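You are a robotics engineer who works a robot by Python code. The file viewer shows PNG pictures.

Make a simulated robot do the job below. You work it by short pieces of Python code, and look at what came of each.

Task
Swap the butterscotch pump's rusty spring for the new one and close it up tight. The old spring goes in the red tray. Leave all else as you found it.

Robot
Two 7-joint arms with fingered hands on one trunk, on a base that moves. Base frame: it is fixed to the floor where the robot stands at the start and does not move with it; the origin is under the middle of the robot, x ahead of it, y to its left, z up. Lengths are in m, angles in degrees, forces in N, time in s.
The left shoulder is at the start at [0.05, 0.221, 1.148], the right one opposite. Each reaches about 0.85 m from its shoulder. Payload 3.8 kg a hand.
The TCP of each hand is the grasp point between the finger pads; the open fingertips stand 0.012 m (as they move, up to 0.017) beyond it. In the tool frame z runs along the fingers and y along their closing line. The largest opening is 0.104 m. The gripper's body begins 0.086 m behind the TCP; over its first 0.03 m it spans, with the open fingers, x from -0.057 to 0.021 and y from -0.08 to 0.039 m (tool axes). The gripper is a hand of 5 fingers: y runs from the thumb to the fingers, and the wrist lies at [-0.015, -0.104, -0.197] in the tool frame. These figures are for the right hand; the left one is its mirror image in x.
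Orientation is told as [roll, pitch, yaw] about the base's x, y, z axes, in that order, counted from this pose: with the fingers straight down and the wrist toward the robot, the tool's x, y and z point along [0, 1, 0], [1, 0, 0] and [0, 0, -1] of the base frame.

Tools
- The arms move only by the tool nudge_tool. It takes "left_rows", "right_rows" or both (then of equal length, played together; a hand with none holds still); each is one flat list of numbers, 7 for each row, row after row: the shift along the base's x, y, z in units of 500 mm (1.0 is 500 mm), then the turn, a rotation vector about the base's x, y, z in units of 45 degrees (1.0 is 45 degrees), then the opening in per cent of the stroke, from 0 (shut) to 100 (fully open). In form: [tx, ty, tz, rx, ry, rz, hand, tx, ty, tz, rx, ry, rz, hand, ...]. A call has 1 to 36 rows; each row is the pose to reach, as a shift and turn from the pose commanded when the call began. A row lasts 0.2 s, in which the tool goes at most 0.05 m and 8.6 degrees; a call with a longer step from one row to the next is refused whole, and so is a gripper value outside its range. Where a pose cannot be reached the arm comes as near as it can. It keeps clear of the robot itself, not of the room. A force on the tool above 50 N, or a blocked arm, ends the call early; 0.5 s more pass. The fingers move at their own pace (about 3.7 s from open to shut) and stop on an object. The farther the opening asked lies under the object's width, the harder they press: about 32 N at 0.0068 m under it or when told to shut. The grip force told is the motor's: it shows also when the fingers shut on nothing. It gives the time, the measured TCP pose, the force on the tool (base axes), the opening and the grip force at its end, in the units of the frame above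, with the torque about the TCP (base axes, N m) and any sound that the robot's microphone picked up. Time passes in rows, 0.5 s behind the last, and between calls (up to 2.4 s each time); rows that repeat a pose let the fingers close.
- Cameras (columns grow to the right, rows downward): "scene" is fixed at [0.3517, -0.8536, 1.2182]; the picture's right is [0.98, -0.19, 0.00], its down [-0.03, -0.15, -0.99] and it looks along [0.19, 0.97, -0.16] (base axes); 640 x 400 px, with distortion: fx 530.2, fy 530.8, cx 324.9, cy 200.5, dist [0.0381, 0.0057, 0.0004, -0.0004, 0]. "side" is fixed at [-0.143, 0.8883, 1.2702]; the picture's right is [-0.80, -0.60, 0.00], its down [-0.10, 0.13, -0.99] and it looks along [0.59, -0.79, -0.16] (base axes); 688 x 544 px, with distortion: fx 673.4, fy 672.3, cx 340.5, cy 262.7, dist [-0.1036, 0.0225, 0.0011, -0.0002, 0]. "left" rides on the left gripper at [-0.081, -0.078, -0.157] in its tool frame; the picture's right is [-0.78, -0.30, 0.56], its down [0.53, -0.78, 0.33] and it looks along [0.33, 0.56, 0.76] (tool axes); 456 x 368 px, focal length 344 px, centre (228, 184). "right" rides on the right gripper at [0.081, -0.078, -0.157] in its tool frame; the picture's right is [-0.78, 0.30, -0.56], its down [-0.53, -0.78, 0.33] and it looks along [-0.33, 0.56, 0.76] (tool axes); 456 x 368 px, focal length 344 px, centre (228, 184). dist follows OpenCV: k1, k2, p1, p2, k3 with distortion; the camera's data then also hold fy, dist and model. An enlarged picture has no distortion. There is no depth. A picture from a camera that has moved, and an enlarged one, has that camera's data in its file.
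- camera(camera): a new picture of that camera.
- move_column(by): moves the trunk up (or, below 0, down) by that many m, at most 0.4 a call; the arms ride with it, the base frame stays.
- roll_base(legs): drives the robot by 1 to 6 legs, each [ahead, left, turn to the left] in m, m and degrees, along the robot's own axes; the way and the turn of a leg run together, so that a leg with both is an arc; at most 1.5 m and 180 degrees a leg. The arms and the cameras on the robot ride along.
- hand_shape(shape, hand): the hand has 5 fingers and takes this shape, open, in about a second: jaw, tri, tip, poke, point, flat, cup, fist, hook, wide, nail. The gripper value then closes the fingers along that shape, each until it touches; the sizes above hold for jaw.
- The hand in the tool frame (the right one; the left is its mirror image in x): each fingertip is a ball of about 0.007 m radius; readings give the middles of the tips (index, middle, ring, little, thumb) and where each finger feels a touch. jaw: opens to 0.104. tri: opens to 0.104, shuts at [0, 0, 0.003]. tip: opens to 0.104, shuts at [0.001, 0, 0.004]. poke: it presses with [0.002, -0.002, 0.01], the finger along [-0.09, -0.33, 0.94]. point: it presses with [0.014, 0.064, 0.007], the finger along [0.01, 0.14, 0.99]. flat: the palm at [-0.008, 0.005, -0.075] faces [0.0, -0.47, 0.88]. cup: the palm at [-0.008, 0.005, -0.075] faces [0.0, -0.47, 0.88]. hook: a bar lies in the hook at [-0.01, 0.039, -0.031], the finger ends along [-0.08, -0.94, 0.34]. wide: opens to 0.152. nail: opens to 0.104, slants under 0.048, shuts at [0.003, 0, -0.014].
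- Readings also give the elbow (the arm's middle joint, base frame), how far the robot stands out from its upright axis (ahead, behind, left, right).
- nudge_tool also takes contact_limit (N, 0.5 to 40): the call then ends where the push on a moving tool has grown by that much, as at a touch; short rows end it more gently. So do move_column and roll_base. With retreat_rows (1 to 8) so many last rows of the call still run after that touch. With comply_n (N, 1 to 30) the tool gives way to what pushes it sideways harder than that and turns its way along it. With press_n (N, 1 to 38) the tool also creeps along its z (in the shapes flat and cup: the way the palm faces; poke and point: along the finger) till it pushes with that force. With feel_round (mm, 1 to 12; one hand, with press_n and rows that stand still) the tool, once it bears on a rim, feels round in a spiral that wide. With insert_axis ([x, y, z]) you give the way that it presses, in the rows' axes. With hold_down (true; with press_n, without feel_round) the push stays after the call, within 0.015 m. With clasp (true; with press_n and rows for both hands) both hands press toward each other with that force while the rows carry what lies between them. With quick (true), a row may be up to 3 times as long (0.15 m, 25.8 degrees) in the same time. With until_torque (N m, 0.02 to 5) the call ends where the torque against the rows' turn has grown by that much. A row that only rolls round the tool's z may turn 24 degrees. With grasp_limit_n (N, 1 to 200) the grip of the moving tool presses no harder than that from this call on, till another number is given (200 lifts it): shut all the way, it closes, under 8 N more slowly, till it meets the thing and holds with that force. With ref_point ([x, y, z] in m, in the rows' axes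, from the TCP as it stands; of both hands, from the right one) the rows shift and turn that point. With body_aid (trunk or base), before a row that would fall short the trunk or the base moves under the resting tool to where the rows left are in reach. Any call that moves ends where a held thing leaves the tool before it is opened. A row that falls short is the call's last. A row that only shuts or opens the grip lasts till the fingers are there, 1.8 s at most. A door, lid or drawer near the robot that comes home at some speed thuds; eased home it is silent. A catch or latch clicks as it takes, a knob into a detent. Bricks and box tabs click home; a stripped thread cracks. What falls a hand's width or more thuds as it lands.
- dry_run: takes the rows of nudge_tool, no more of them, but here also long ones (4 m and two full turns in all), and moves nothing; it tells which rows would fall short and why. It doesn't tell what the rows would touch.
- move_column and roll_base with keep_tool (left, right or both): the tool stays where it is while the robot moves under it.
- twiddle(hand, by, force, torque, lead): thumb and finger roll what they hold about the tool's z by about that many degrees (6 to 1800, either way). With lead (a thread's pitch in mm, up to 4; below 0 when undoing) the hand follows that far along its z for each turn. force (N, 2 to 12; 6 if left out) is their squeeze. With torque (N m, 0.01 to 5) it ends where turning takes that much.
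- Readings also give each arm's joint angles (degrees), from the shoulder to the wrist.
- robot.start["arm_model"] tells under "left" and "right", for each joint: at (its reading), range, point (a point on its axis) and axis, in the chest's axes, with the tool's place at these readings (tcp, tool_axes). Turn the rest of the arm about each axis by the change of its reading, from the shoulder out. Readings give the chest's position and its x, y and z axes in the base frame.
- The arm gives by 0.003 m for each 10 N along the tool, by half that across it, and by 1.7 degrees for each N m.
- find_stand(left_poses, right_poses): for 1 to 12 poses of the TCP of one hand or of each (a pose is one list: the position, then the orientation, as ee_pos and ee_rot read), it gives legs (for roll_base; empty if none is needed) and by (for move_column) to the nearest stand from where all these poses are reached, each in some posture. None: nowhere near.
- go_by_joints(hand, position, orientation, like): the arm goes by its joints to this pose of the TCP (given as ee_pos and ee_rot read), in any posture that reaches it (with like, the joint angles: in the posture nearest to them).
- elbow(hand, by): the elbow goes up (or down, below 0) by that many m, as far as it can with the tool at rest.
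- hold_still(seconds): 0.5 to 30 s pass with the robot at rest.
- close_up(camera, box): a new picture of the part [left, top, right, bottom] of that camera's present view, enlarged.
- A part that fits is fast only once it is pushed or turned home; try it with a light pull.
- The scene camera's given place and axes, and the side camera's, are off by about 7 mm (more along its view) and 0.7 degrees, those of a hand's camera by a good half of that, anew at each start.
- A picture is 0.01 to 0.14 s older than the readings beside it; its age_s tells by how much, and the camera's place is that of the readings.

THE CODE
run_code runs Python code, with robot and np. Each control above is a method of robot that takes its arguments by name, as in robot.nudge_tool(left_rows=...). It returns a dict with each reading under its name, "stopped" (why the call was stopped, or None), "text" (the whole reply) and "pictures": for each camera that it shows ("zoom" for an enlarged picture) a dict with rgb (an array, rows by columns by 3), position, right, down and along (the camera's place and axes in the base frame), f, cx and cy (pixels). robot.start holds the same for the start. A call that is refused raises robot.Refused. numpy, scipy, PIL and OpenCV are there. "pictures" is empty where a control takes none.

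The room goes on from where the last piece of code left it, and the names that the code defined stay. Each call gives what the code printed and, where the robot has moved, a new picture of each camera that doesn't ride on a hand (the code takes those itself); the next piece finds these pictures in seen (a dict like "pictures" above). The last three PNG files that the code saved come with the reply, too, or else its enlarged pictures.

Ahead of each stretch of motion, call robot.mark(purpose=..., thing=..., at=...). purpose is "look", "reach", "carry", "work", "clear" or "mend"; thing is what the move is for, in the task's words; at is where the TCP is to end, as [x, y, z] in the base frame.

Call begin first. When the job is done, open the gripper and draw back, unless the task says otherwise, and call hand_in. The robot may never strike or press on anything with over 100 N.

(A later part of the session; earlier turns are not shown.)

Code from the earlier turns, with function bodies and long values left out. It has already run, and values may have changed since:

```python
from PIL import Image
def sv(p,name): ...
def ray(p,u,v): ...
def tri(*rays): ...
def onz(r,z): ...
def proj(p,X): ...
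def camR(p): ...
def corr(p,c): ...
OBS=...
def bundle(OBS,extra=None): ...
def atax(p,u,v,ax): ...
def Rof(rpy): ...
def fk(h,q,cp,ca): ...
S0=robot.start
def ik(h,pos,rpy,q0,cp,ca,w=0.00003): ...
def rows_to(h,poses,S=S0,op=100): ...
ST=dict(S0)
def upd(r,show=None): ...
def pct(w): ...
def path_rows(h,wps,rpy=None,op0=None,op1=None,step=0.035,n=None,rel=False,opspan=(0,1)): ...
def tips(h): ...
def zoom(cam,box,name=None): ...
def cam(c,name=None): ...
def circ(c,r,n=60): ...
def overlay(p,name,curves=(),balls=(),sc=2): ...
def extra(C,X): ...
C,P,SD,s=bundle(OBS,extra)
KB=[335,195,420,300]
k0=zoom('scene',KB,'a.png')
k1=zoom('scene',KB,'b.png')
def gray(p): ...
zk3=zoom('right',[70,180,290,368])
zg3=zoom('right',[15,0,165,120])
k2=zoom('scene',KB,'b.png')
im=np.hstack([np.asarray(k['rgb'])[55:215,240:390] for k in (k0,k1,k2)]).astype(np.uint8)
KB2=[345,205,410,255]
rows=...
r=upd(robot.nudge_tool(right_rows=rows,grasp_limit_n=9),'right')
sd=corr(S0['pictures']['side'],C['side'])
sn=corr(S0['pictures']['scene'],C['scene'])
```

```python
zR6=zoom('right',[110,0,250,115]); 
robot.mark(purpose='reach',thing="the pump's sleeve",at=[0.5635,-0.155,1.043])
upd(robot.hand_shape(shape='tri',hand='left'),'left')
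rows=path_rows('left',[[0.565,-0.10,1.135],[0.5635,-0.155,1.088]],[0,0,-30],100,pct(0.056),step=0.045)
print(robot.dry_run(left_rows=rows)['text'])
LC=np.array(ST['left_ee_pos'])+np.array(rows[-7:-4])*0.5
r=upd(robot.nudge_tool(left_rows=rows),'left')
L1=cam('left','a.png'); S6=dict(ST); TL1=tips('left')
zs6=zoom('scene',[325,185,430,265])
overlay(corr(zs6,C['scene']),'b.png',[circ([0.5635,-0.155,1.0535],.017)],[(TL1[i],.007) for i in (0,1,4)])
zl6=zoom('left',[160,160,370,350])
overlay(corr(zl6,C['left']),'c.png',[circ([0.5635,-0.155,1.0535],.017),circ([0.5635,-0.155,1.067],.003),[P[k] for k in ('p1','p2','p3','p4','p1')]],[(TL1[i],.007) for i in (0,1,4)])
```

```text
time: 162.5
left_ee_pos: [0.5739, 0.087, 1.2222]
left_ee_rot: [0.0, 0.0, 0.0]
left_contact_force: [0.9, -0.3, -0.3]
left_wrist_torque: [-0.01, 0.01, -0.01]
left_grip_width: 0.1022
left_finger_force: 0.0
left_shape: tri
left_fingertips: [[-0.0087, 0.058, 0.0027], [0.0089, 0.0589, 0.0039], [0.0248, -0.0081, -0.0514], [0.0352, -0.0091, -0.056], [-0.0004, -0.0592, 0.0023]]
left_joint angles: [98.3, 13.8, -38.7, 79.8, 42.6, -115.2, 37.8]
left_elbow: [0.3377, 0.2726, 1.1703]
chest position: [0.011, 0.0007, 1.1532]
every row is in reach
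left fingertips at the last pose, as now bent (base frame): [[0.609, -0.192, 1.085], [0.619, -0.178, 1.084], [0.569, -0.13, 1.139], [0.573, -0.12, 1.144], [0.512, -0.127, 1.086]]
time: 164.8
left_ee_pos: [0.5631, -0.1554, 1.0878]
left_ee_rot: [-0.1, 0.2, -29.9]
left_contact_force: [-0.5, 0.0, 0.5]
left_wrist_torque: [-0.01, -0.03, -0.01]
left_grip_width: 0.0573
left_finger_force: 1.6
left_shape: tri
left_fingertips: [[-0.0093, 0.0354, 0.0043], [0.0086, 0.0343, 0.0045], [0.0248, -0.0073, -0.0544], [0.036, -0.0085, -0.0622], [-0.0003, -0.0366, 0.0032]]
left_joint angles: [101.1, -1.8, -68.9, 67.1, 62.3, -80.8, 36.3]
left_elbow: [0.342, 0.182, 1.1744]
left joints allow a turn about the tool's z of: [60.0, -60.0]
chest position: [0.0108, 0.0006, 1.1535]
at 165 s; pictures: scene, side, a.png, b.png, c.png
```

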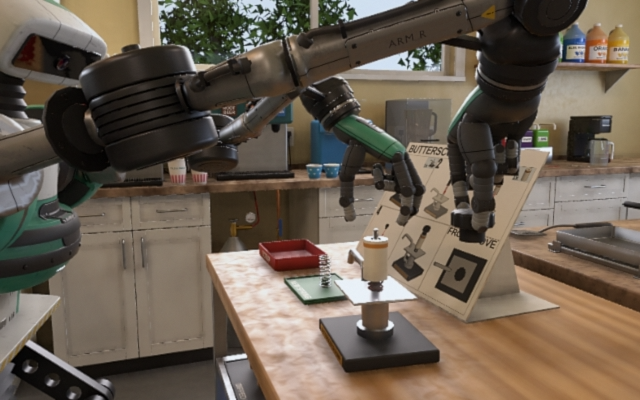

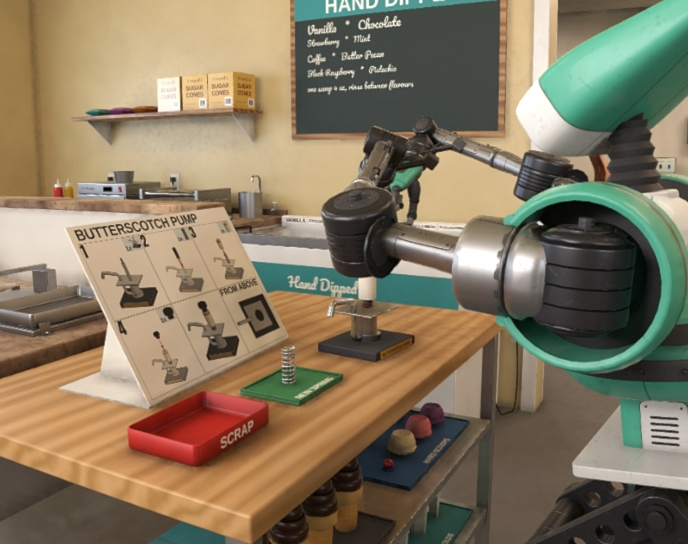

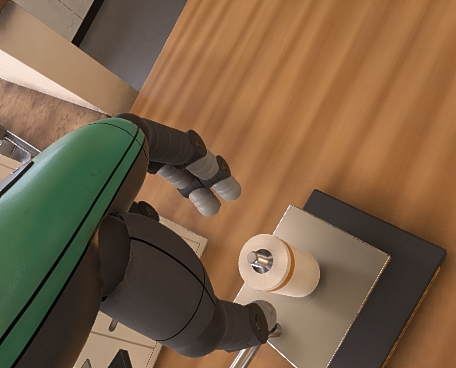

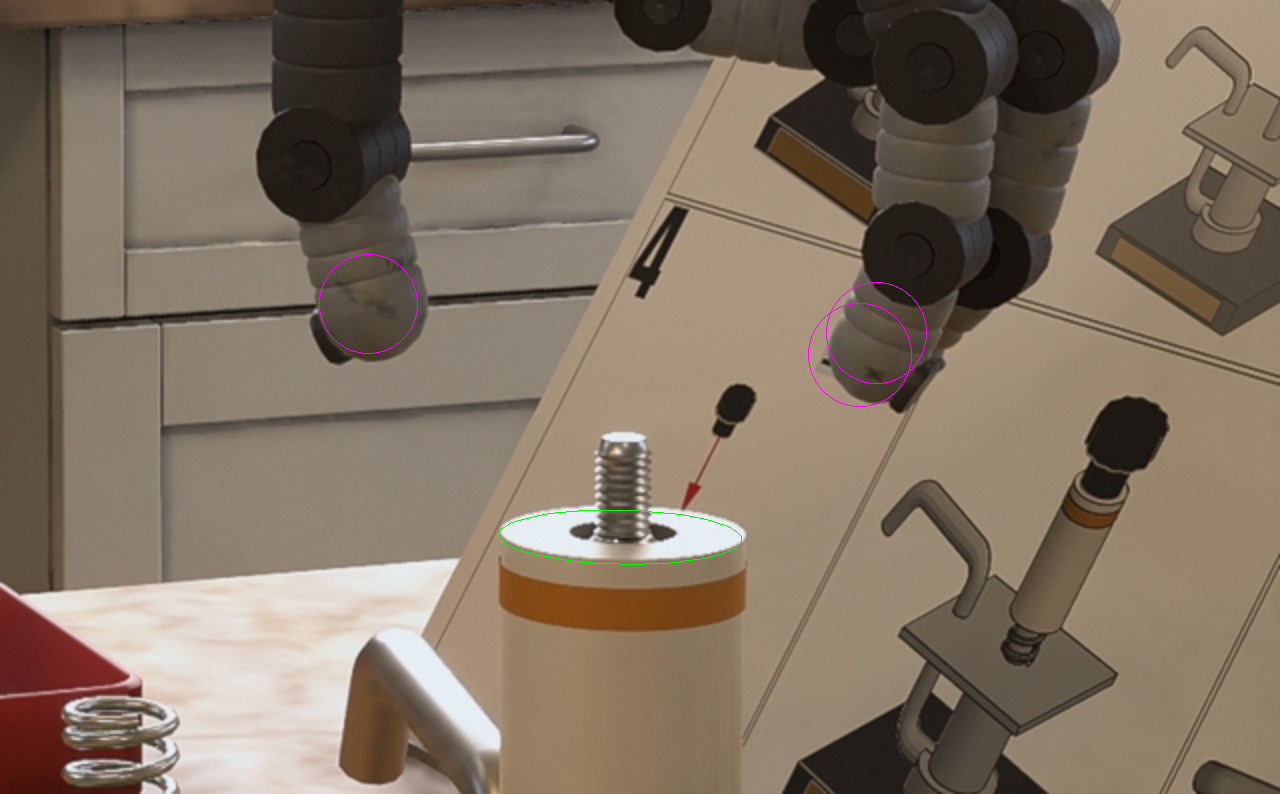

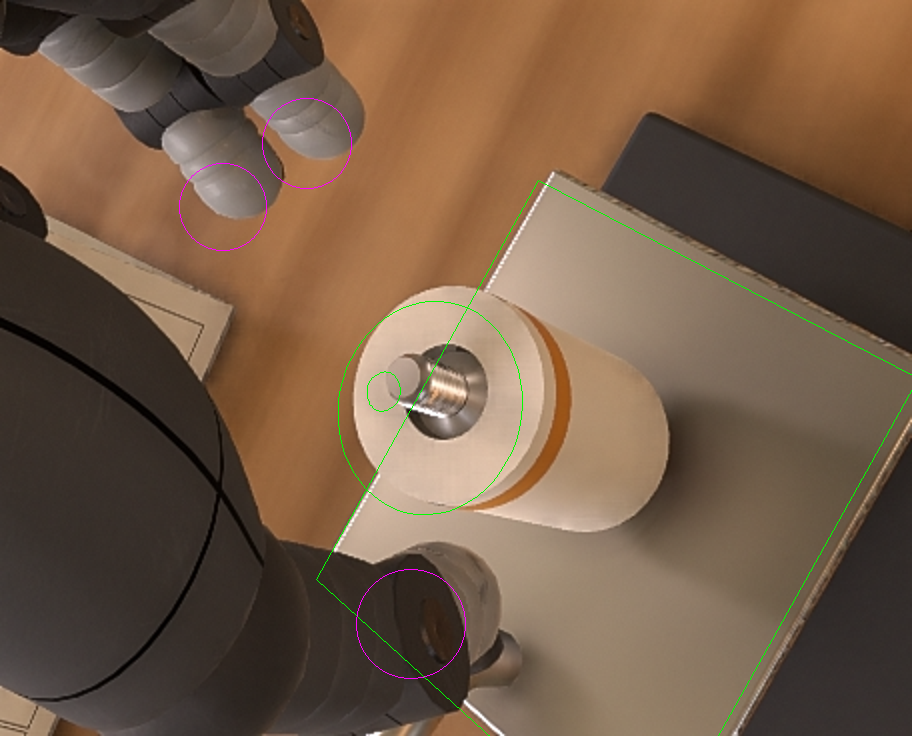

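```python
OBS['p3'].append(('left',zl6,277,86))
OBS['stud']=[('left',zl6,202.5,187),('scene',zs6,312,219)]
OBS['slt']=[('left',zl6,224.5,198),('scene',zs6,311.5,266.5)]
OBS['idx2']=[('left',zl6,158.5,56.5),('scene',zs6,441,175.5)]
OBS['th2']=[('left',zl6,220,302),('scene',zs6,185,152.5)]
OBS['p1'].append(('right',zk3,46,42.5));OBS['p2'].append(('right',zk3,61,339.5));OBS['p4'].append(('right',zk3,252,43))
OBS['sp_top'].append(('right',zg3,286,44))
def extra2(C,X):
    return np.r_[extra(C,X),(X['idx2']-TL1[0])/0.0012,(X['th2']-TL1[4])/0.0015,(X['stud']-X['slb'])[:2]/0.0003,(X['slt']-X['slb'])[:2]/0.0003]
C,P,SD,s=bundle(OBS,extra2)
print(C,s.cost)
for n in P: print(n,P[n],SD[n])
print(TL1[[0,4]], LC)
zR7=zoom('right',[110,0,280,135]); 
overlay(corr(zR7,C['right']),'a.png',[circ(P['slt'],.017)],[(TL1[i],.007) for i in (0,1,4)])
```

```text
{'scene': array([ 0.0033, -0.0002,  0.0008,  0.0056,  0.0008,  0.0017]), 'side': array([-0.0016, -0.0001, -0.0066,  0.004 ,  0.005 ,  0.0018]), 'left': array([-0.0026,  0.0009,  0.0014,  0.0004,  0.0027, -0.0039]), 'right': array([ 0.0001, -0.0012,  0.0032, -0.0019, -0.0009, -0.0028])} 14.92182860291413
sp_top [0.5408 0.1033 0.9625] [0.0007 0.001  0.0011]
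sp_bot [0.5414 0.103  0.9064] [0.001  0.0013 0.0013]
g1 [0.5772 0.1789 0.9077] [0.001  0.0013 0.0013]
g3 [0.4692 0.1627 0.9077] [0.001  0.0015 0.0013]
g4 [0.4889 0.0243 0.9077] [0.0009 0.0013 0.0012]
p1 [ 0.5161 -0.0988  0.9787] [0.0006 0.0006 0.0009]
p2 [ 0.5209 -0.2026  0.9787] [0.0006 0.0006 0.0009]
p3 [ 0.6103 -0.1979  0.9787] [0.0009 0.0009 0.001 ]
b1 [ 0.5013 -0.2311  0.9163] [0.0009 0.001  0.0013]
b2 [ 0.6311 -0.2267  0.9158] [0.0015 0.0015 0.0019]
b3 [ 0.4951 -0.086   0.915 ] [0.0011 0.0017 0.0013]
slb [ 0.5629 -0.1554  0.9967] [0.0005 0.0006 0.001 ]
p4 [ 0.6048 -0.0947  0.9787] [0.0007 0.0007 0.001 ]
knob [ 0.5628 -0.1553  1.0831] [0.0006 0.0006 0.0009]
idx1 [ 0.6056 -0.1528  1.1085] [0.0006 0.0007 0.0007]
th1 [ 0.5219 -0.1529  1.1099] [0.0006 0.0007 0.0008]
stud [ 0.5629 -0.1555  1.0673] [0.0006 0.0007 0.0009]
slt [ 0.5628 -0.1554  1.0535] [0.0006 0.0007 0.0009]
idx2 [ 0.591  -0.1825  1.0839] [0.0007 0.0007 0.0007]
th2 [ 0.5305 -0.1383  1.0844] [0.0006 0.0008 0.0008]
[[ 0.5891 -0.1811  1.0834]
 [ 0.5312 -0.1374  1.0847]] [ 0.5635 -0.155   1.088 ]
at 165 s; pictures: a.png
```

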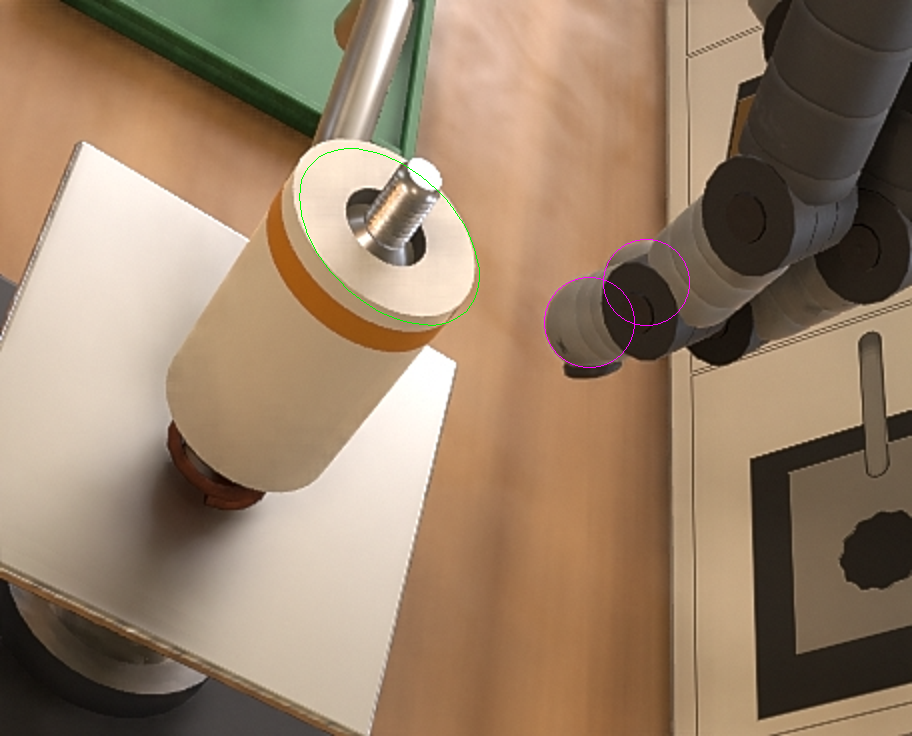

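```python
LYAW=-30.0
def lmove(wps,yaw=None,op0=0,op1=None,hold=0,hold_op=None,show=True,step=0.04,n=None,opspan=(0,1),**kw):
    # waypoints absolute in the commanded frame LC
    global LC,LYAW
    dy=0 if yaw is None else yaw-LYAW
    rel=[np.array(w,float)-LC for w in wps]
    rows=np.array(path_rows('left',rel,None,op0,op1,step=step,n=n,rel=True,opspan=opspan)).reshape(-1,7)
    m=len(rows); t=np.arange(1,m+1)/m; rows[:,5]=dy/45*(0.3*t+0.7*(3*t*t-2*t**3))
    for i in range(hold):
        rr=rows[-1].copy()
        if hold_op is not None: rr[6]=hold_op
        rows=np.vstack([rows,rr])
    r=upd(robot.nudge_tool(left_rows=[float(x) for x in rows.ravel()],**kw),'left' if show else None)
    if r['stopped'] is None: LC=np.array(wps[-1],float); LYAW+=dy
    else: print('STOPPED',r['stopped'])
    return r
r=lmove([[0.5627,-0.1538,1.044]],op0=pct(0.056),op1=pct(0.046),n=4,hold=1,hold_op=0,grasp_limit_n=10)
SB=[330,195,425,300]
g1s=zoom('scene',SB,'a.png'); LB=[160,170,340,330]; g1l=zoom('left',LB,'b.png'); RB=[110,0,280,135]; g1r=zoom('right',RB,'c.png')
```

```text
time: 168.2
left_ee_pos: [0.5627, -0.1558, 1.0453]
left_ee_rot: [-0.2, 0.1, -29.9]
left_contact_force: [1.9, -0.7, 0.6]
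left_wrist_torque: [0.01, 0.0, -0.01]
left_grip_width: 0.0283
left_finger_force: 7.0
left_shape: tri
left_fingertips: [[-0.009, 0.0205, 0.0039], [0.0092, 0.0206, 0.0048], [0.0258, -0.0056, -0.0645], [0.0373, -0.006, -0.07], [0.0001, -0.0239, 0.0028]]
left_touch: [[-0.0078, 0.015, 0.0042], [0.0072, 0.015, 0.0037], -, -, [-0.0008, -0.0183, 0.0032]]
left_joint angles: [96.4, 0.3, -71.0, 71.5, 59.1, -78.3, 38.6]
left_elbow: [0.3444, 0.1974, 1.1449]
left joints allow a turn about the tool's z of: [70.0, -60.0]
chest position: [0.0108, -0.0001, 1.1532]
at 168 s; pictures: scene, side, a.png, b.png, c.png
```

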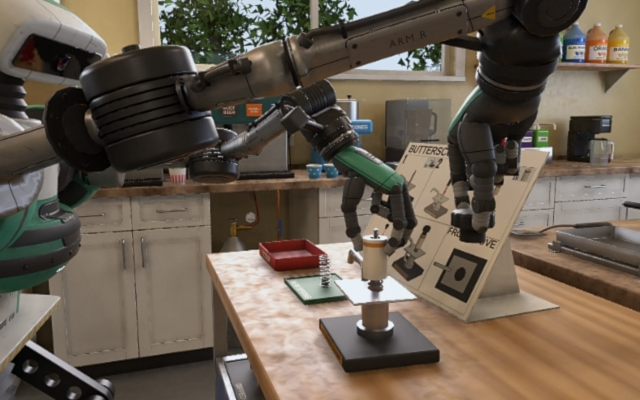

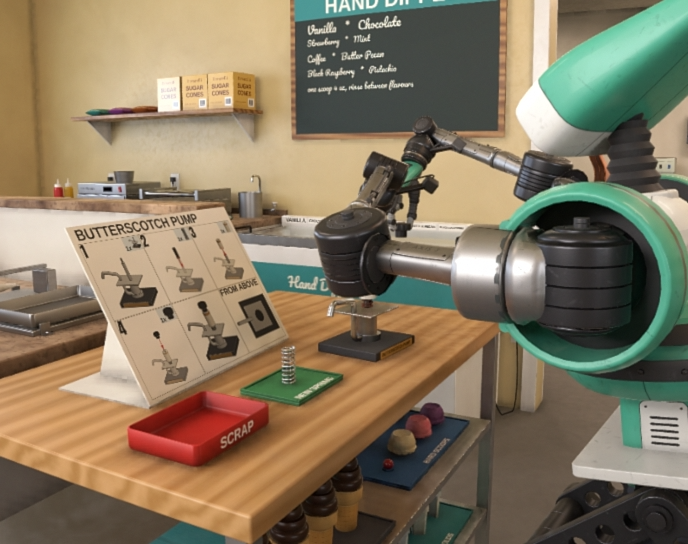

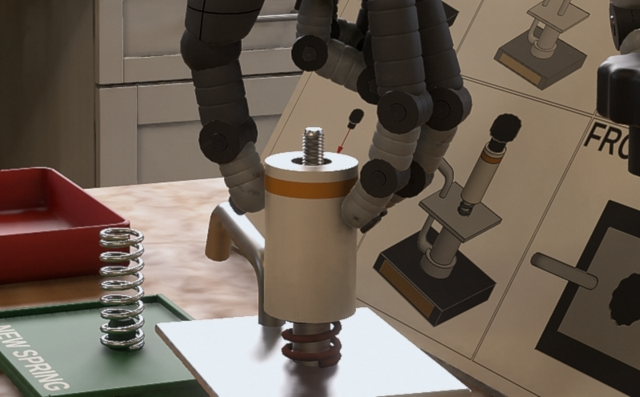

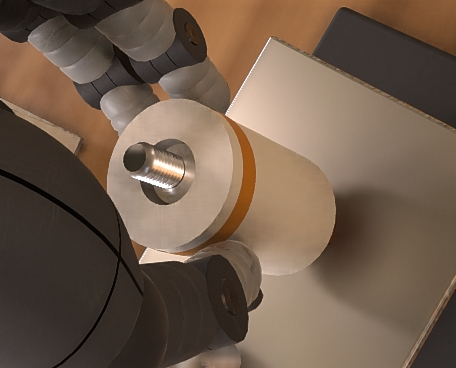

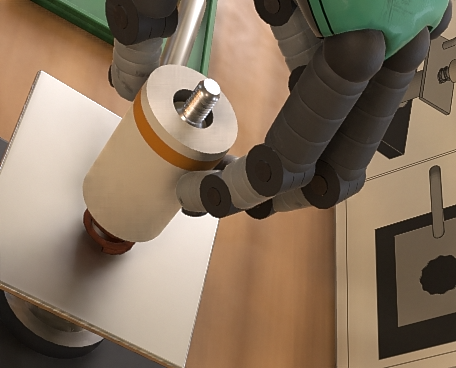

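```python
robot.mark(purpose='carry',thing="the pump's sleeve",at=[0.44,-0.02,0.947])
r=lmove([[0.5634,-0.1542,1.048],[0.5634,-0.1542,1.128]],step=0.016,grasp_limit_n=10)
SB2=[325,170,430,300]
g2s=zoom('scene',SB2,'a.png'); g2l=zoom('left',LB,'b.png'); g2r=zoom('right',RB,'c.png')
print(robot.dry_run(left_rows=rows_to('left',[[0.48,-0.07,1.1,0,0,-30],[0.44,-0.02,1.0,0,0,-30],[0.44,-0.02,0.945,0,0,-30]],ST,0))['text'])
```

```text
time: 170.5
left_ee_pos: [0.5631, -0.1548, 1.1291]
left_ee_rot: [-0.2, 0.1, -29.9]
left_contact_force: [0.7, 0.8, -0.6]
left_wrist_torque: [0.0, 0.03, 0.02]
left_grip_width: 0.0283
left_finger_force: 7.4
left_shape: tri
left_fingertips: [[-0.0095, 0.0192, 0.0038], [0.0092, 0.0187, 0.0042], [0.025, -0.0049, -0.0653], [0.0364, -0.0057, -0.0711], [0.0001, -0.0239, 0.0028]]
left_touch: [[-0.0079, 0.0142, 0.0034], [0.0062, 0.0144, 0.0039], -, -, [-0.0008, -0.0196, 0.003]]
left_joint angles: [110.3, -1.7, -74.6, 63.0, 72.9, -78.7, 35.9]
left_elbow: [0.3333, 0.1833, 1.2193]
left joints allow a turn about the tool's z of: [60.0, -50.0]
chest position: [0.0103, -0.0006, 1.1545]
every row is in reach
left fingertips at the last pose, as now bent (base frame): [[0.452, -0.038, 0.94], [0.461, -0.022, 0.94], [0.448, 0.003, 1.009], [0.454, 0.014, 1.015], [0.419, -0.008, 0.941]]
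at 170 s; pictures: scene, side, a.png, b.png, c.png
```

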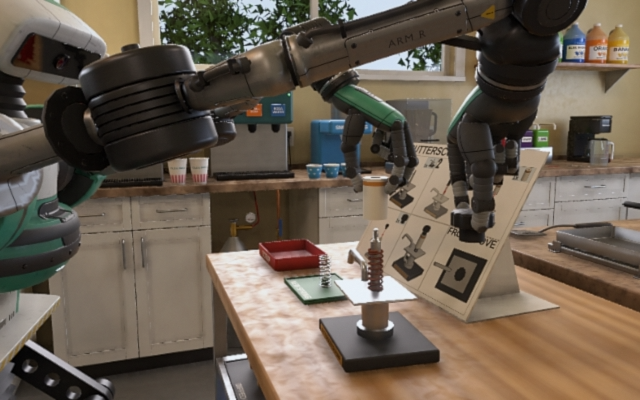

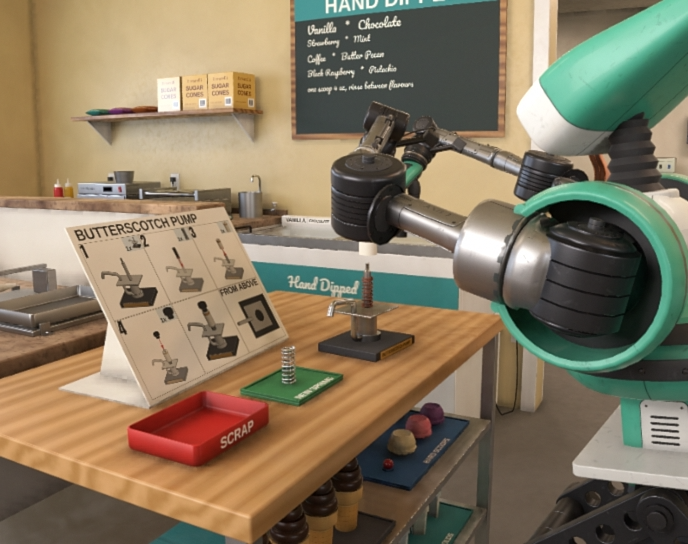

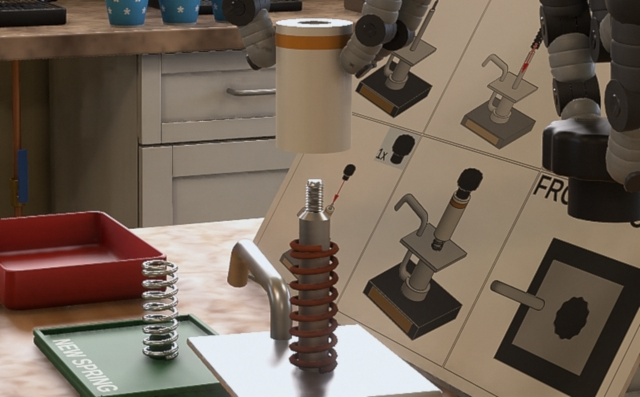

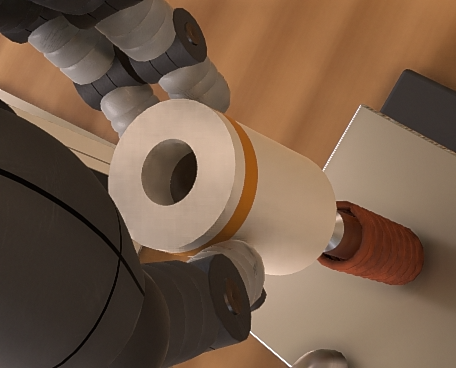

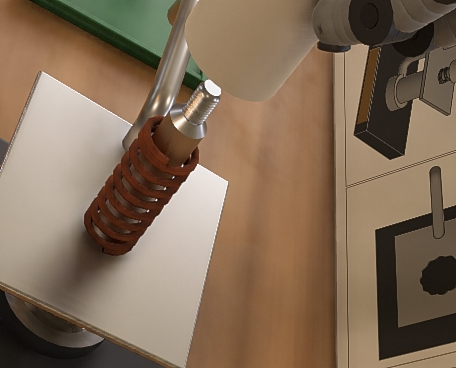

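```python
DB=[315,225,425,315]; g2d=zoom('side',DB,'a.png')
r=lmove([[0.47,-0.055,1.10],[0.44,-0.02,1.01],[0.44,-0.02,0.954]],step=0.04,grasp_limit_n=10,show=False)
print(ST['left_ee_pos'],ST['left_contact_force'])
r=lmove([[0.44,-0.02,0.942]],n=6,contact_limit=2.5,grasp_limit_n=10)
u=proj(sn,[0.44,-0.02,0.935]); TB=[u[0]-50,u[1]-40,u[0]+50,u[1]+35]; t1=zoom('scene',TB,'b.png'); t1l=zoom('left',LB,'c.png')
```

```text
[0.4386, -0.0208, 0.955] [-0.1, -0.4, -0.2]
time: 175.1
left_ee_pos: [0.4392, -0.0207, 0.9456]
left_ee_rot: [-0.2, 0.1, -29.9]
left_contact_force: [-0.2, -1.1, 0.7]
left_wrist_torque: [0.0, 0.0, 0.01]
left_grip_width: 0.0277
left_finger_force: 8.9
left_shape: tri
left_fingertips: [[-0.0084, 0.019, 0.0041], [0.0076, 0.0195, 0.0045], [0.0252, -0.0041, -0.0649], [0.0364, -0.0057, -0.0711], [0.0001, -0.0239, 0.0028]]
left_touch: [[-0.0089, 0.0151, 0.0042], [0.0064, 0.0144, 0.0041], -, -, [-0.0015, -0.019, 0.0028]]
left_joint angles: [90.8, 35.9, -83.7, 122.0, 55.1, -74.3, 58.9]
left_elbow: [0.3023, 0.3669, 1.1186]
left joints allow a turn about the tool's z of: [210.0, -150.0]
chest position: [0.0115, -0.0002, 1.1525]
stopped in row 6 (left hand): the force on the tool changed by as much as was asked; the commanded pose now lies on the row's line, as far along as the tool got
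STOPPED stopped in row 6 (left hand): the force on the tool changed by as much as was asked; the commanded pose now lies on the row's line, as far along as the tool got
at 175 s; pictures: scene, side, a.png, b.png, c.png
```

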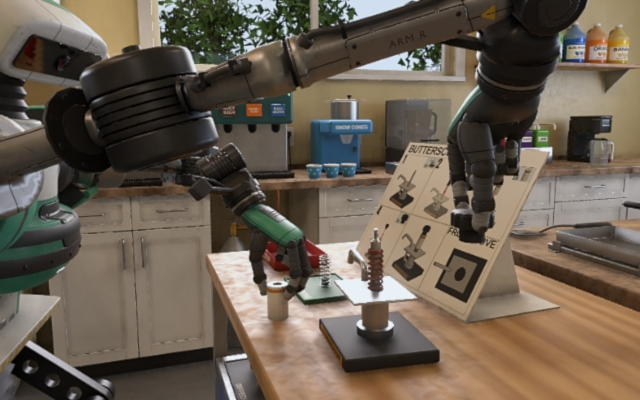

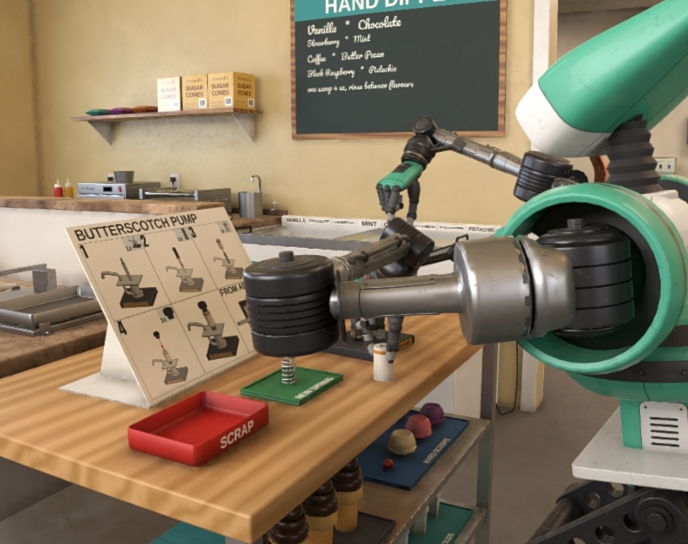

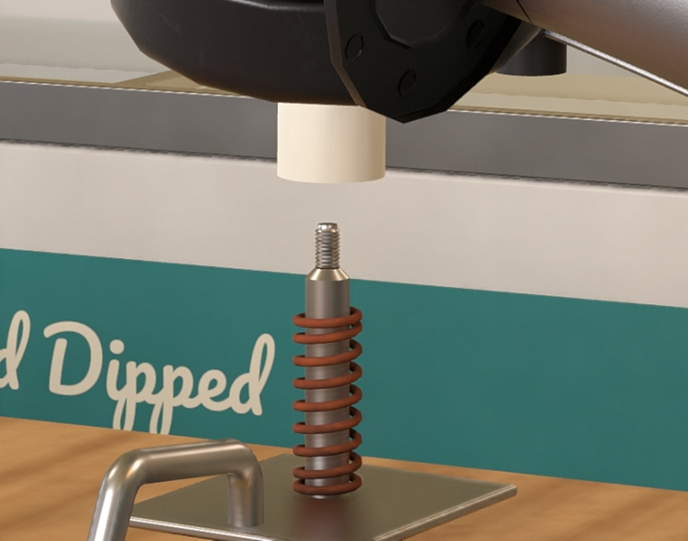

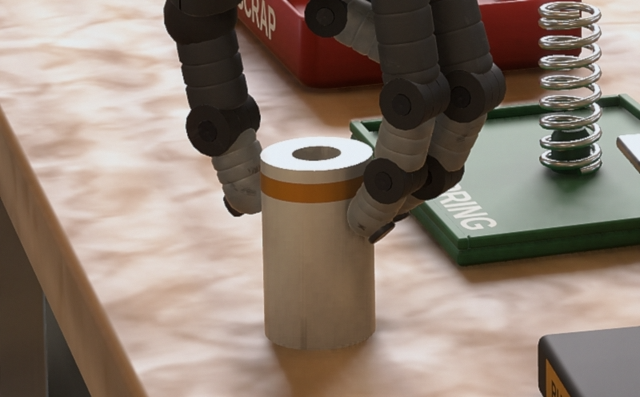

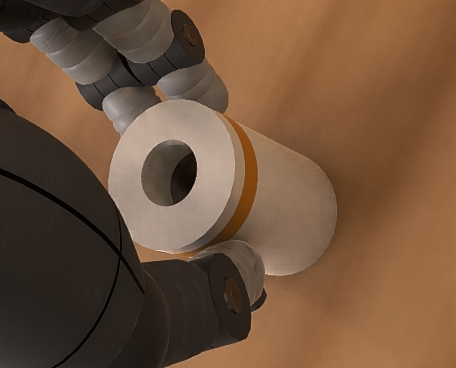

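```python
LC=np.array([0.44,-0.02,0.945]); SLV=LC.copy()
robot.mark(purpose='clear',thing="the pump's sleeve",at=[0.44,-0.02,0.985])
upd(robot.nudge_tool(left_rows=[0,0,0,0,0,0,pct(0.048), 0,0,0.004/0.5,0,0,0,pct(0.048), 0,0,0.018/0.5,0,0,0,pct(0.048), 0,0,0.04/0.5,0,0,0,pct(0.048)])); LC[2]+=0.04
t2=zoom('scene',TB,'a.png'); print(ST['left_ee_pos'],ST['left_grip_width'],ST['stopped'])
robot.mark(purpose='reach',thing="the rusty spring",at=[0.5642,-0.1537,1.029])
r=lmove([[0.47,-0.055,1.07],[0.535,-0.122,1.10],[0.5642,-0.1537,1.075],[0.5642,-0.1537,1.029]],op0=pct(0.048),op1=pct(0.038),opspan=(0.75,1),step=0.035)
s1s=zoom('scene',SB,'b.png'); s1l=zoom('left',LB,'c.png')
```

```text
[0.4396, -0.0207, 0.983] 0.0477 None
time: 180.7
left_ee_pos: [0.5637, -0.1546, 1.0268]
left_ee_rot: [0.1, 0.1, -29.9]
left_contact_force: [1.0, -0.2, 0.1]
left_wrist_torque: [-0.04, 0.0, 0.0]
left_grip_width: 0.037
left_finger_force: 0.1
left_shape: tri
left_fingertips: [[-0.0087, 0.0252, 0.0041], [0.0094, 0.0263, 0.0038], [0.0245, -0.0077, -0.0552], [0.0359, -0.0078, -0.063], [0.0001, -0.0235, 0.0026]]
left_joint angles: [101.0, 2.3, -80.0, 72.3, 65.4, -72.2, 41.9]
left_elbow: [0.3422, 0.2055, 1.1651]
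left joints allow a turn about the tool's z of: [70.0, -60.0]
chest position: [0.012, -0.0012, 1.1508]
at 181 s; pictures: scene, side, a.png, b.png, c.png
```

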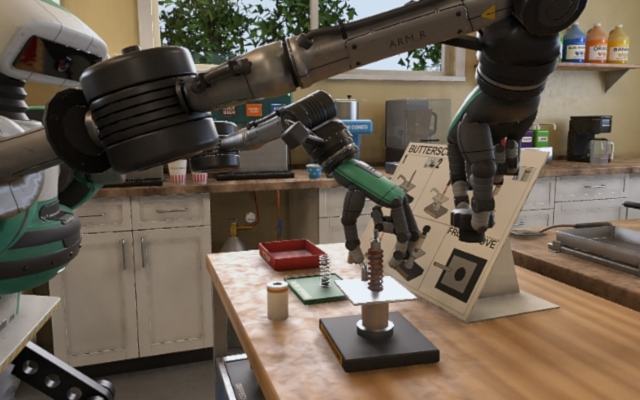

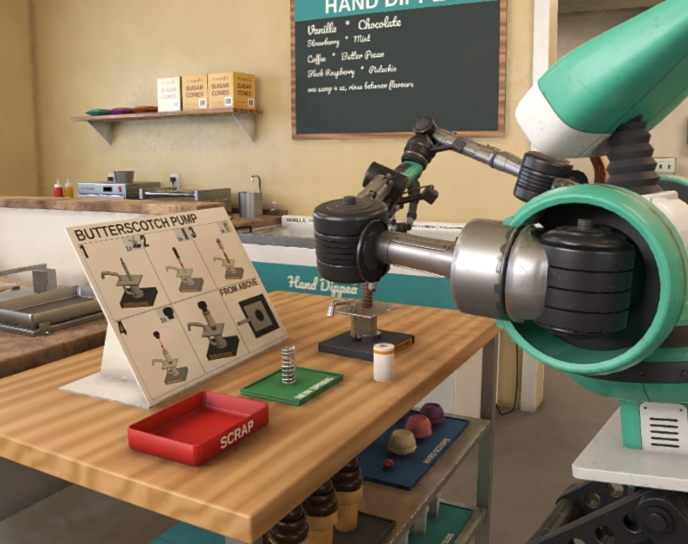

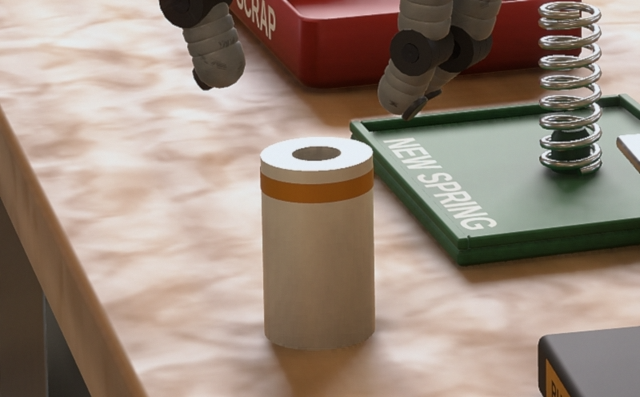

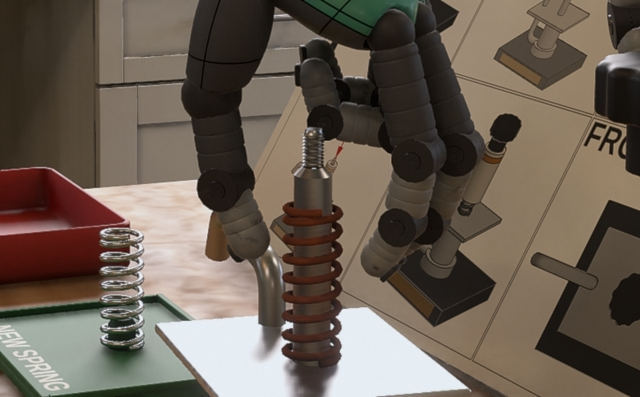

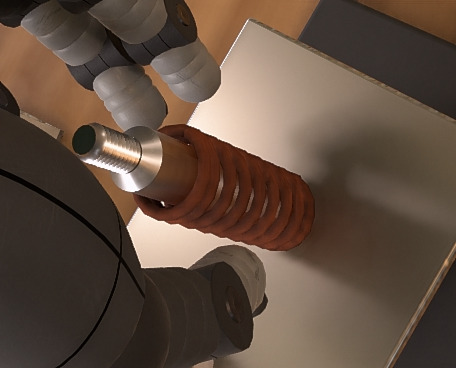

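```python
LC[2]-=0.002; SLV[2]=0.946
r=upd(robot.nudge_tool(left_rows=[0,0,0,0,0,0,0],grasp_limit_n=8),'left')
s2s=zoom('scene',SB,'a.png'); s2l=zoom('left',LB)
if 0.008<ST['left_grip_width']<0.026:
    robot.mark(purpose='carry',thing="the rusty spring",at=[0.506,0.32,0.95])
    r=lmove([[0.5642,-0.1537,1.128]],step=0.02,grasp_limit_n=8)
    s3s=zoom('scene',SB2,'b.png'); s3l=zoom('left',LB); s3d=zoom('side',DB); s3r=zoom('right',RB)
    def side_by(ps,name):
        H=max(p['rgb'].shape[0] for p in ps)
        Image.fromarray(np.hstack([np.pad(np.asarray(p['rgb']),((0,H-p['rgb'].shape[0]),(0,0),(0,0))) for p in ps]).astype(np.uint8)).save(name)
    side_by([s2l,s3l,s3d],'c.png')
```

```text
time: 182.4
left_ee_pos: [0.5643, -0.1552, 1.0277]
left_ee_rot: [0.1, 0.1, -29.9]
left_contact_force: [0.3, -0.8, -0.5]
left_mean force: [0.1, 0.05, 0.29]
left_wrist_torque: [-0.04, -0.01, 0.01]
left_grip_width: 0.0158
left_finger_force: 5.6
left_shape: tri
left_fingertips: [[-0.0092, 0.014, 0.0033], [0.0094, 0.0136, 0.0025], [0.0248, -0.0065, -0.0598], [0.0362, -0.0082, -0.0657], [-0.0004, -0.0186, 0.0032]]
left_touch: [[-0.0068, 0.0089, 0.0037], [0.0053, 0.0096, 0.0044], -, -, [-0.0004, -0.0118, 0.0037]]
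left_joint angles: [101.0, 2.3, -79.9, 72.2, 65.5, -72.2, 41.8]
left_elbow: [0.3411, 0.203, 1.166]
left joints allow a turn about the tool's z of: [70.0, -60.0]
chest position: [0.0119, -0.0011, 1.1508]
time: 184.3
left_ee_pos: [0.5642, -0.1544, 1.1285]
left_ee_rot: [0.1, 0.1, -29.9]
left_contact_force: [0.0, 0.0, 0.7]
left_wrist_torque: [-0.02, 0.03, -0.01]
left_grip_width: 0.0158
left_finger_force: 5.6
left_shape: tri
left_fingertips: [[-0.0092, 0.014, 0.0033], [0.0081, 0.0122, 0.0034], [0.0256, -0.0052, -0.0643], [0.0377, -0.0054, -0.0707], [-0.0009, -0.0172, 0.003]]
left_touch: [[-0.0068, 0.0094, 0.0035], [0.0045, 0.0086, 0.0045], -, -, [-0.0023, -0.0119, 0.0036]]
left_joint angles: [111.3, -1.5, -75.6, 62.9, 74.0, -78.2, 35.7]
left_elbow: [0.3331, 0.1859, 1.2207]
left joints allow a turn about the tool's z of: [60.0, -50.0]
chest position: [0.0108, -0.0005, 1.152]
at 184 s; pictures: scene, side, a.png, b.png, c.png
```

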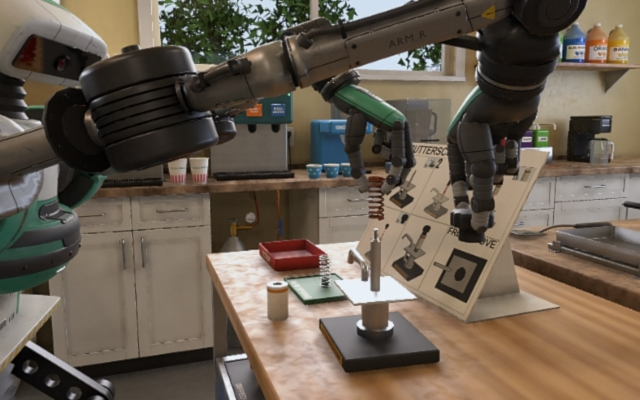

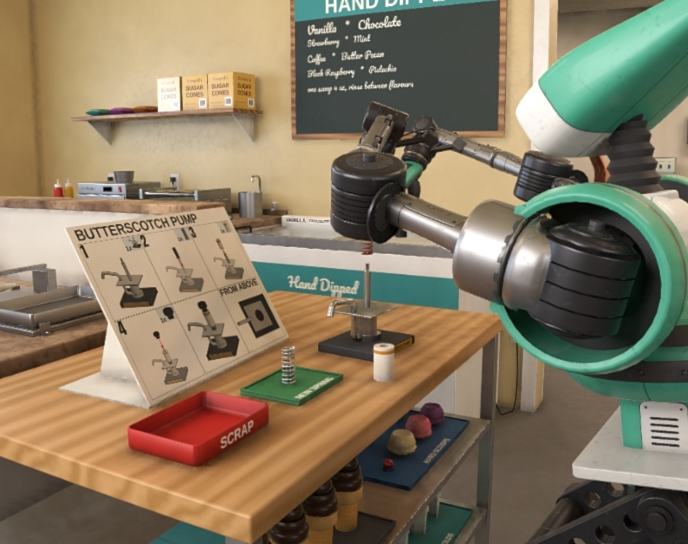

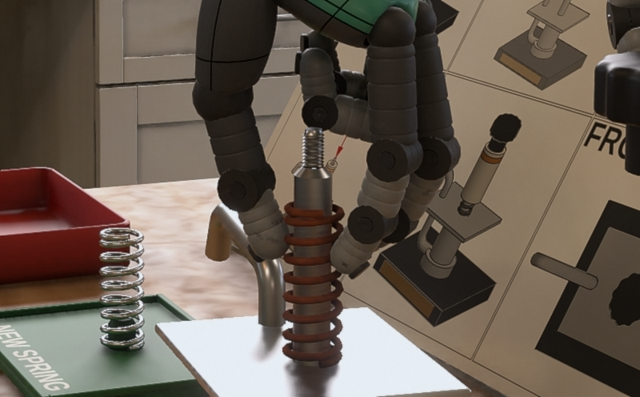

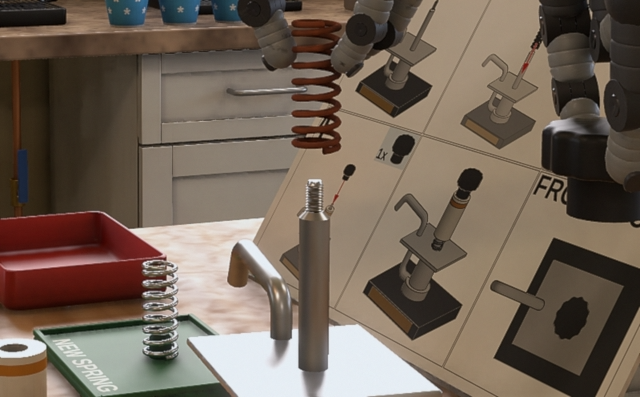

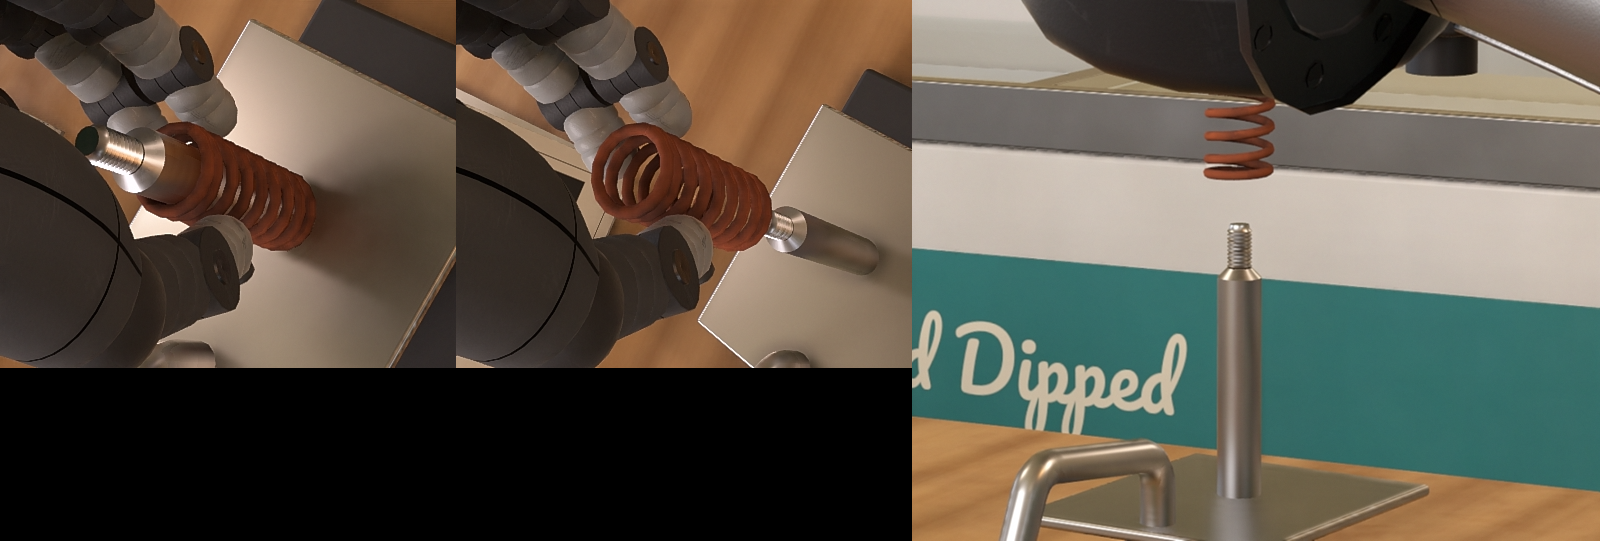

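```python
print(robot.dry_run(left_rows=rows_to('left',[[0.53,0.12,1.11,0,0,-20],[0.507,0.31,1.02,0,0,-10],[0.507,0.315,0.945,0,0,-10]],ST,0))['text'])
r=lmove([[0.53,0.12,1.11],[0.508,0.305,1.02],[0.507,0.315,0.961]],yaw=-10,step=0.045,grasp_limit_n=8,show=False)
print(ST['left_ee_pos'],ST['left_contact_force'],ST['left_grip_width'])
r=lmove([[0.507,0.315,0.946]],n=7,contact_limit=2.0,grasp_limit_n=8)
RDB=[110,350,290,480]; zoom('side',RDB,'a.png'); zoom('scene',[245,205,345,290],'b.png'); zoom('left',LB,'c.png');
```

```text
every row is in reach
left fingertips at the last pose, as now bent (base frame): [[0.519, 0.303, 0.942], [0.52, 0.32, 0.943], [0.506, 0.34, 1.011], [0.507, 0.352, 1.016], [0.489, 0.317, 0.943]]
[0.5068, 0.3138, 0.9621] [-0.3, -0.3, -0.3] 0.0147
time: 190.1
left_ee_pos: [0.5073, 0.314, 0.9511]
left_ee_rot: [0.1, 0.2, -10.1]
left_contact_force: [-0.2, -0.2, -0.2]
left_wrist_torque: [0.01, 0.01, -0.01]
left_grip_width: 0.0146
left_finger_force: 8.2
left_shape: tri
left_fingertips: [[-0.0092, 0.014, 0.0033], [0.0093, 0.012, 0.0049], [0.0246, -0.0037, -0.0647], [0.0374, -0.0058, -0.071], [0.0, -0.0168, 0.0035]]
left_touch: [[-0.0073, 0.01, 0.0034], [0.0046, 0.0088, 0.0043], -, -, [-0.0011, -0.0124, 0.0025]]
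left_joint angles: [82.9, 82.0, -73.3, 116.5, 72.3, -59.1, 28.3]
left_elbow: [0.1201, 0.5045, 1.1364]
left joints allow a turn about the tool's z of: [180.0, -150.0]
chest position: [0.011, -0.0004, 1.152]
stopped in row 7 (left hand): the force on the tool changed by as much as was asked; the commanded pose now lies on the row's line, as far along as the tool got
STOPPED stopped in row 7 (left hand): the force on the tool changed by as much as was asked; the commanded pose now lies on the row's line, as far along as the tool got
at 190 s; pictures: scene, side, a.png, b.png, c.png
```

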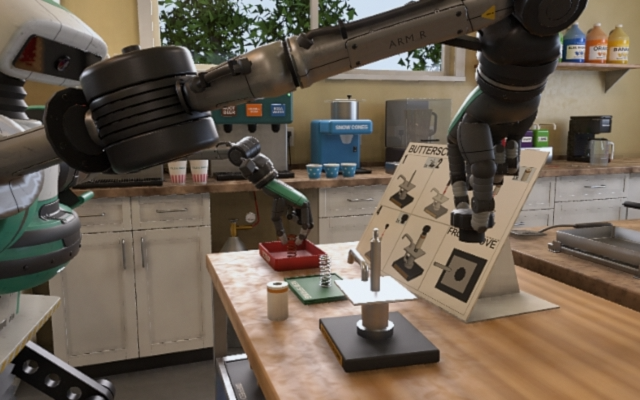

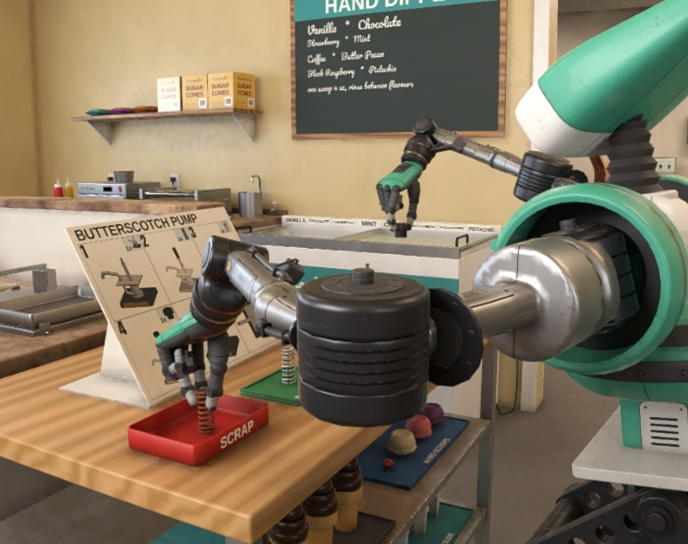

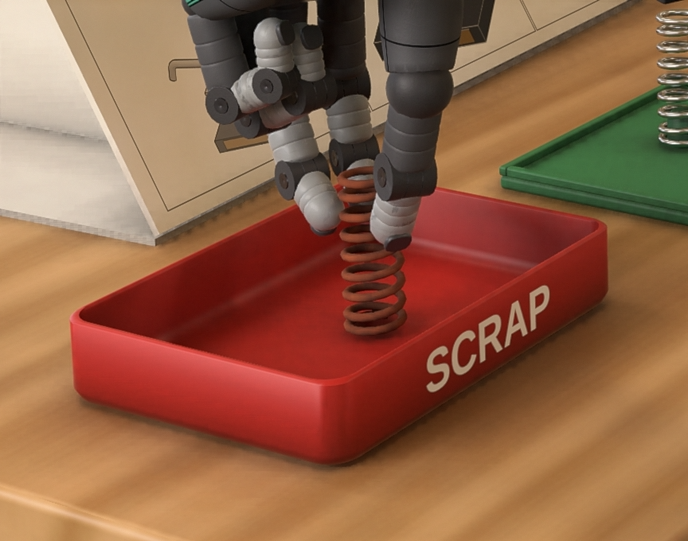

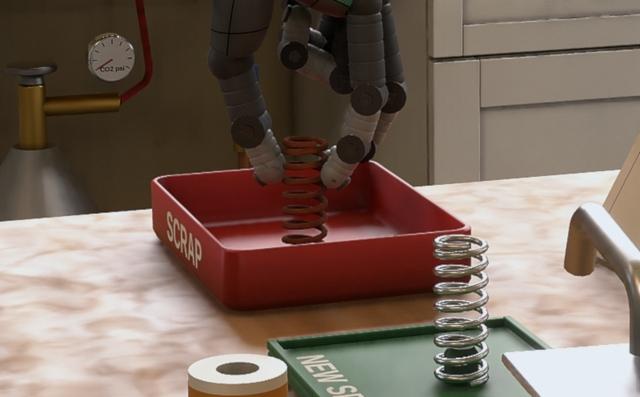

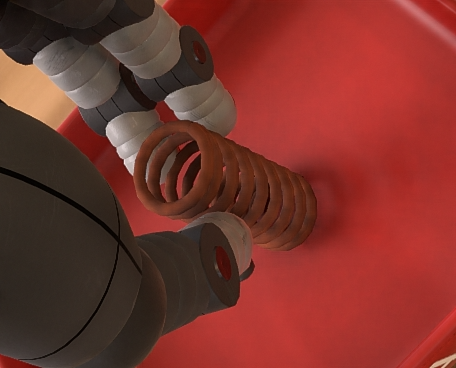

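```python
LC=np.array([0.507,0.315,0.949])
robot.mark(purpose='clear',thing="the rusty spring",at=[0.507,0.315,0.989])
o=pct(0.04)
upd(robot.nudge_tool(left_rows=[0,0,0,0,0,0,o, 0,0,0.004/0.5,0,0,0,o, 0,0,0.018/0.5,0,0,0,o, 0,0,0.04/0.5,0,0,0,o])); LC[2]+=0.04
print(ST['left_ee_pos'],ST['left_grip_width'],ST['stopped'])
robot.mark(purpose='reach',thing="the new spring",at=[0.5424,0.1049,0.953])
r=lmove([[0.525,0.21,1.015],[0.5424,0.1049,0.988]],yaw=-30,op0=o,step=0.045)
n1l=zoom('left',LB); print(LC)
Rl=Rof(ST['left_ee_rot'])
overlay(corr(n1l,C['left']),'a.png',[circ([0.5411,0.1032,0.9625],.011),circ([0.5411,0.1032,0.906],.011)])
overlay(corr(s2l,C['left']),'b.png',[circ([0.5629,-0.1554,1.0367],.011),circ([0.5629,-0.1554,0.9802],.011)])
zoom('scene',[255,215,375,305],'c.png');
```

```text
[0.5072, 0.3138, 0.9923] 0.0392 None
time: 194.3
left_ee_pos: [0.5423, 0.1055, 0.9901]
left_ee_rot: [-0.1, 0.1, -30.0]
left_contact_force: [0.0, -0.3, -0.1]
left_wrist_torque: [-0.02, 0.04, -0.02]
left_grip_width: 0.0392
left_finger_force: 0.0
left_shape: tri
left_fingertips: [[-0.0089, 0.0273, 0.0038], [0.0077, 0.027, 0.0034], [0.0247, -0.0067, -0.0563], [0.0354, -0.0084, -0.0622], [0.0001, -0.0279, 0.003]]
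left_joint angles: [88.2, 49.2, -71.8, 107.8, 69.9, -69.2, 28.7]
left_elbow: [0.2607, 0.4226, 1.1198]
left joints allow a turn about the tool's z of: [130.0, -170.0]
chest position: [0.0108, -0.0004, 1.1525]
[0.5424 0.1049 0.988 ]
at 194 s; pictures: scene, side, a.png, b.png, c.png
```

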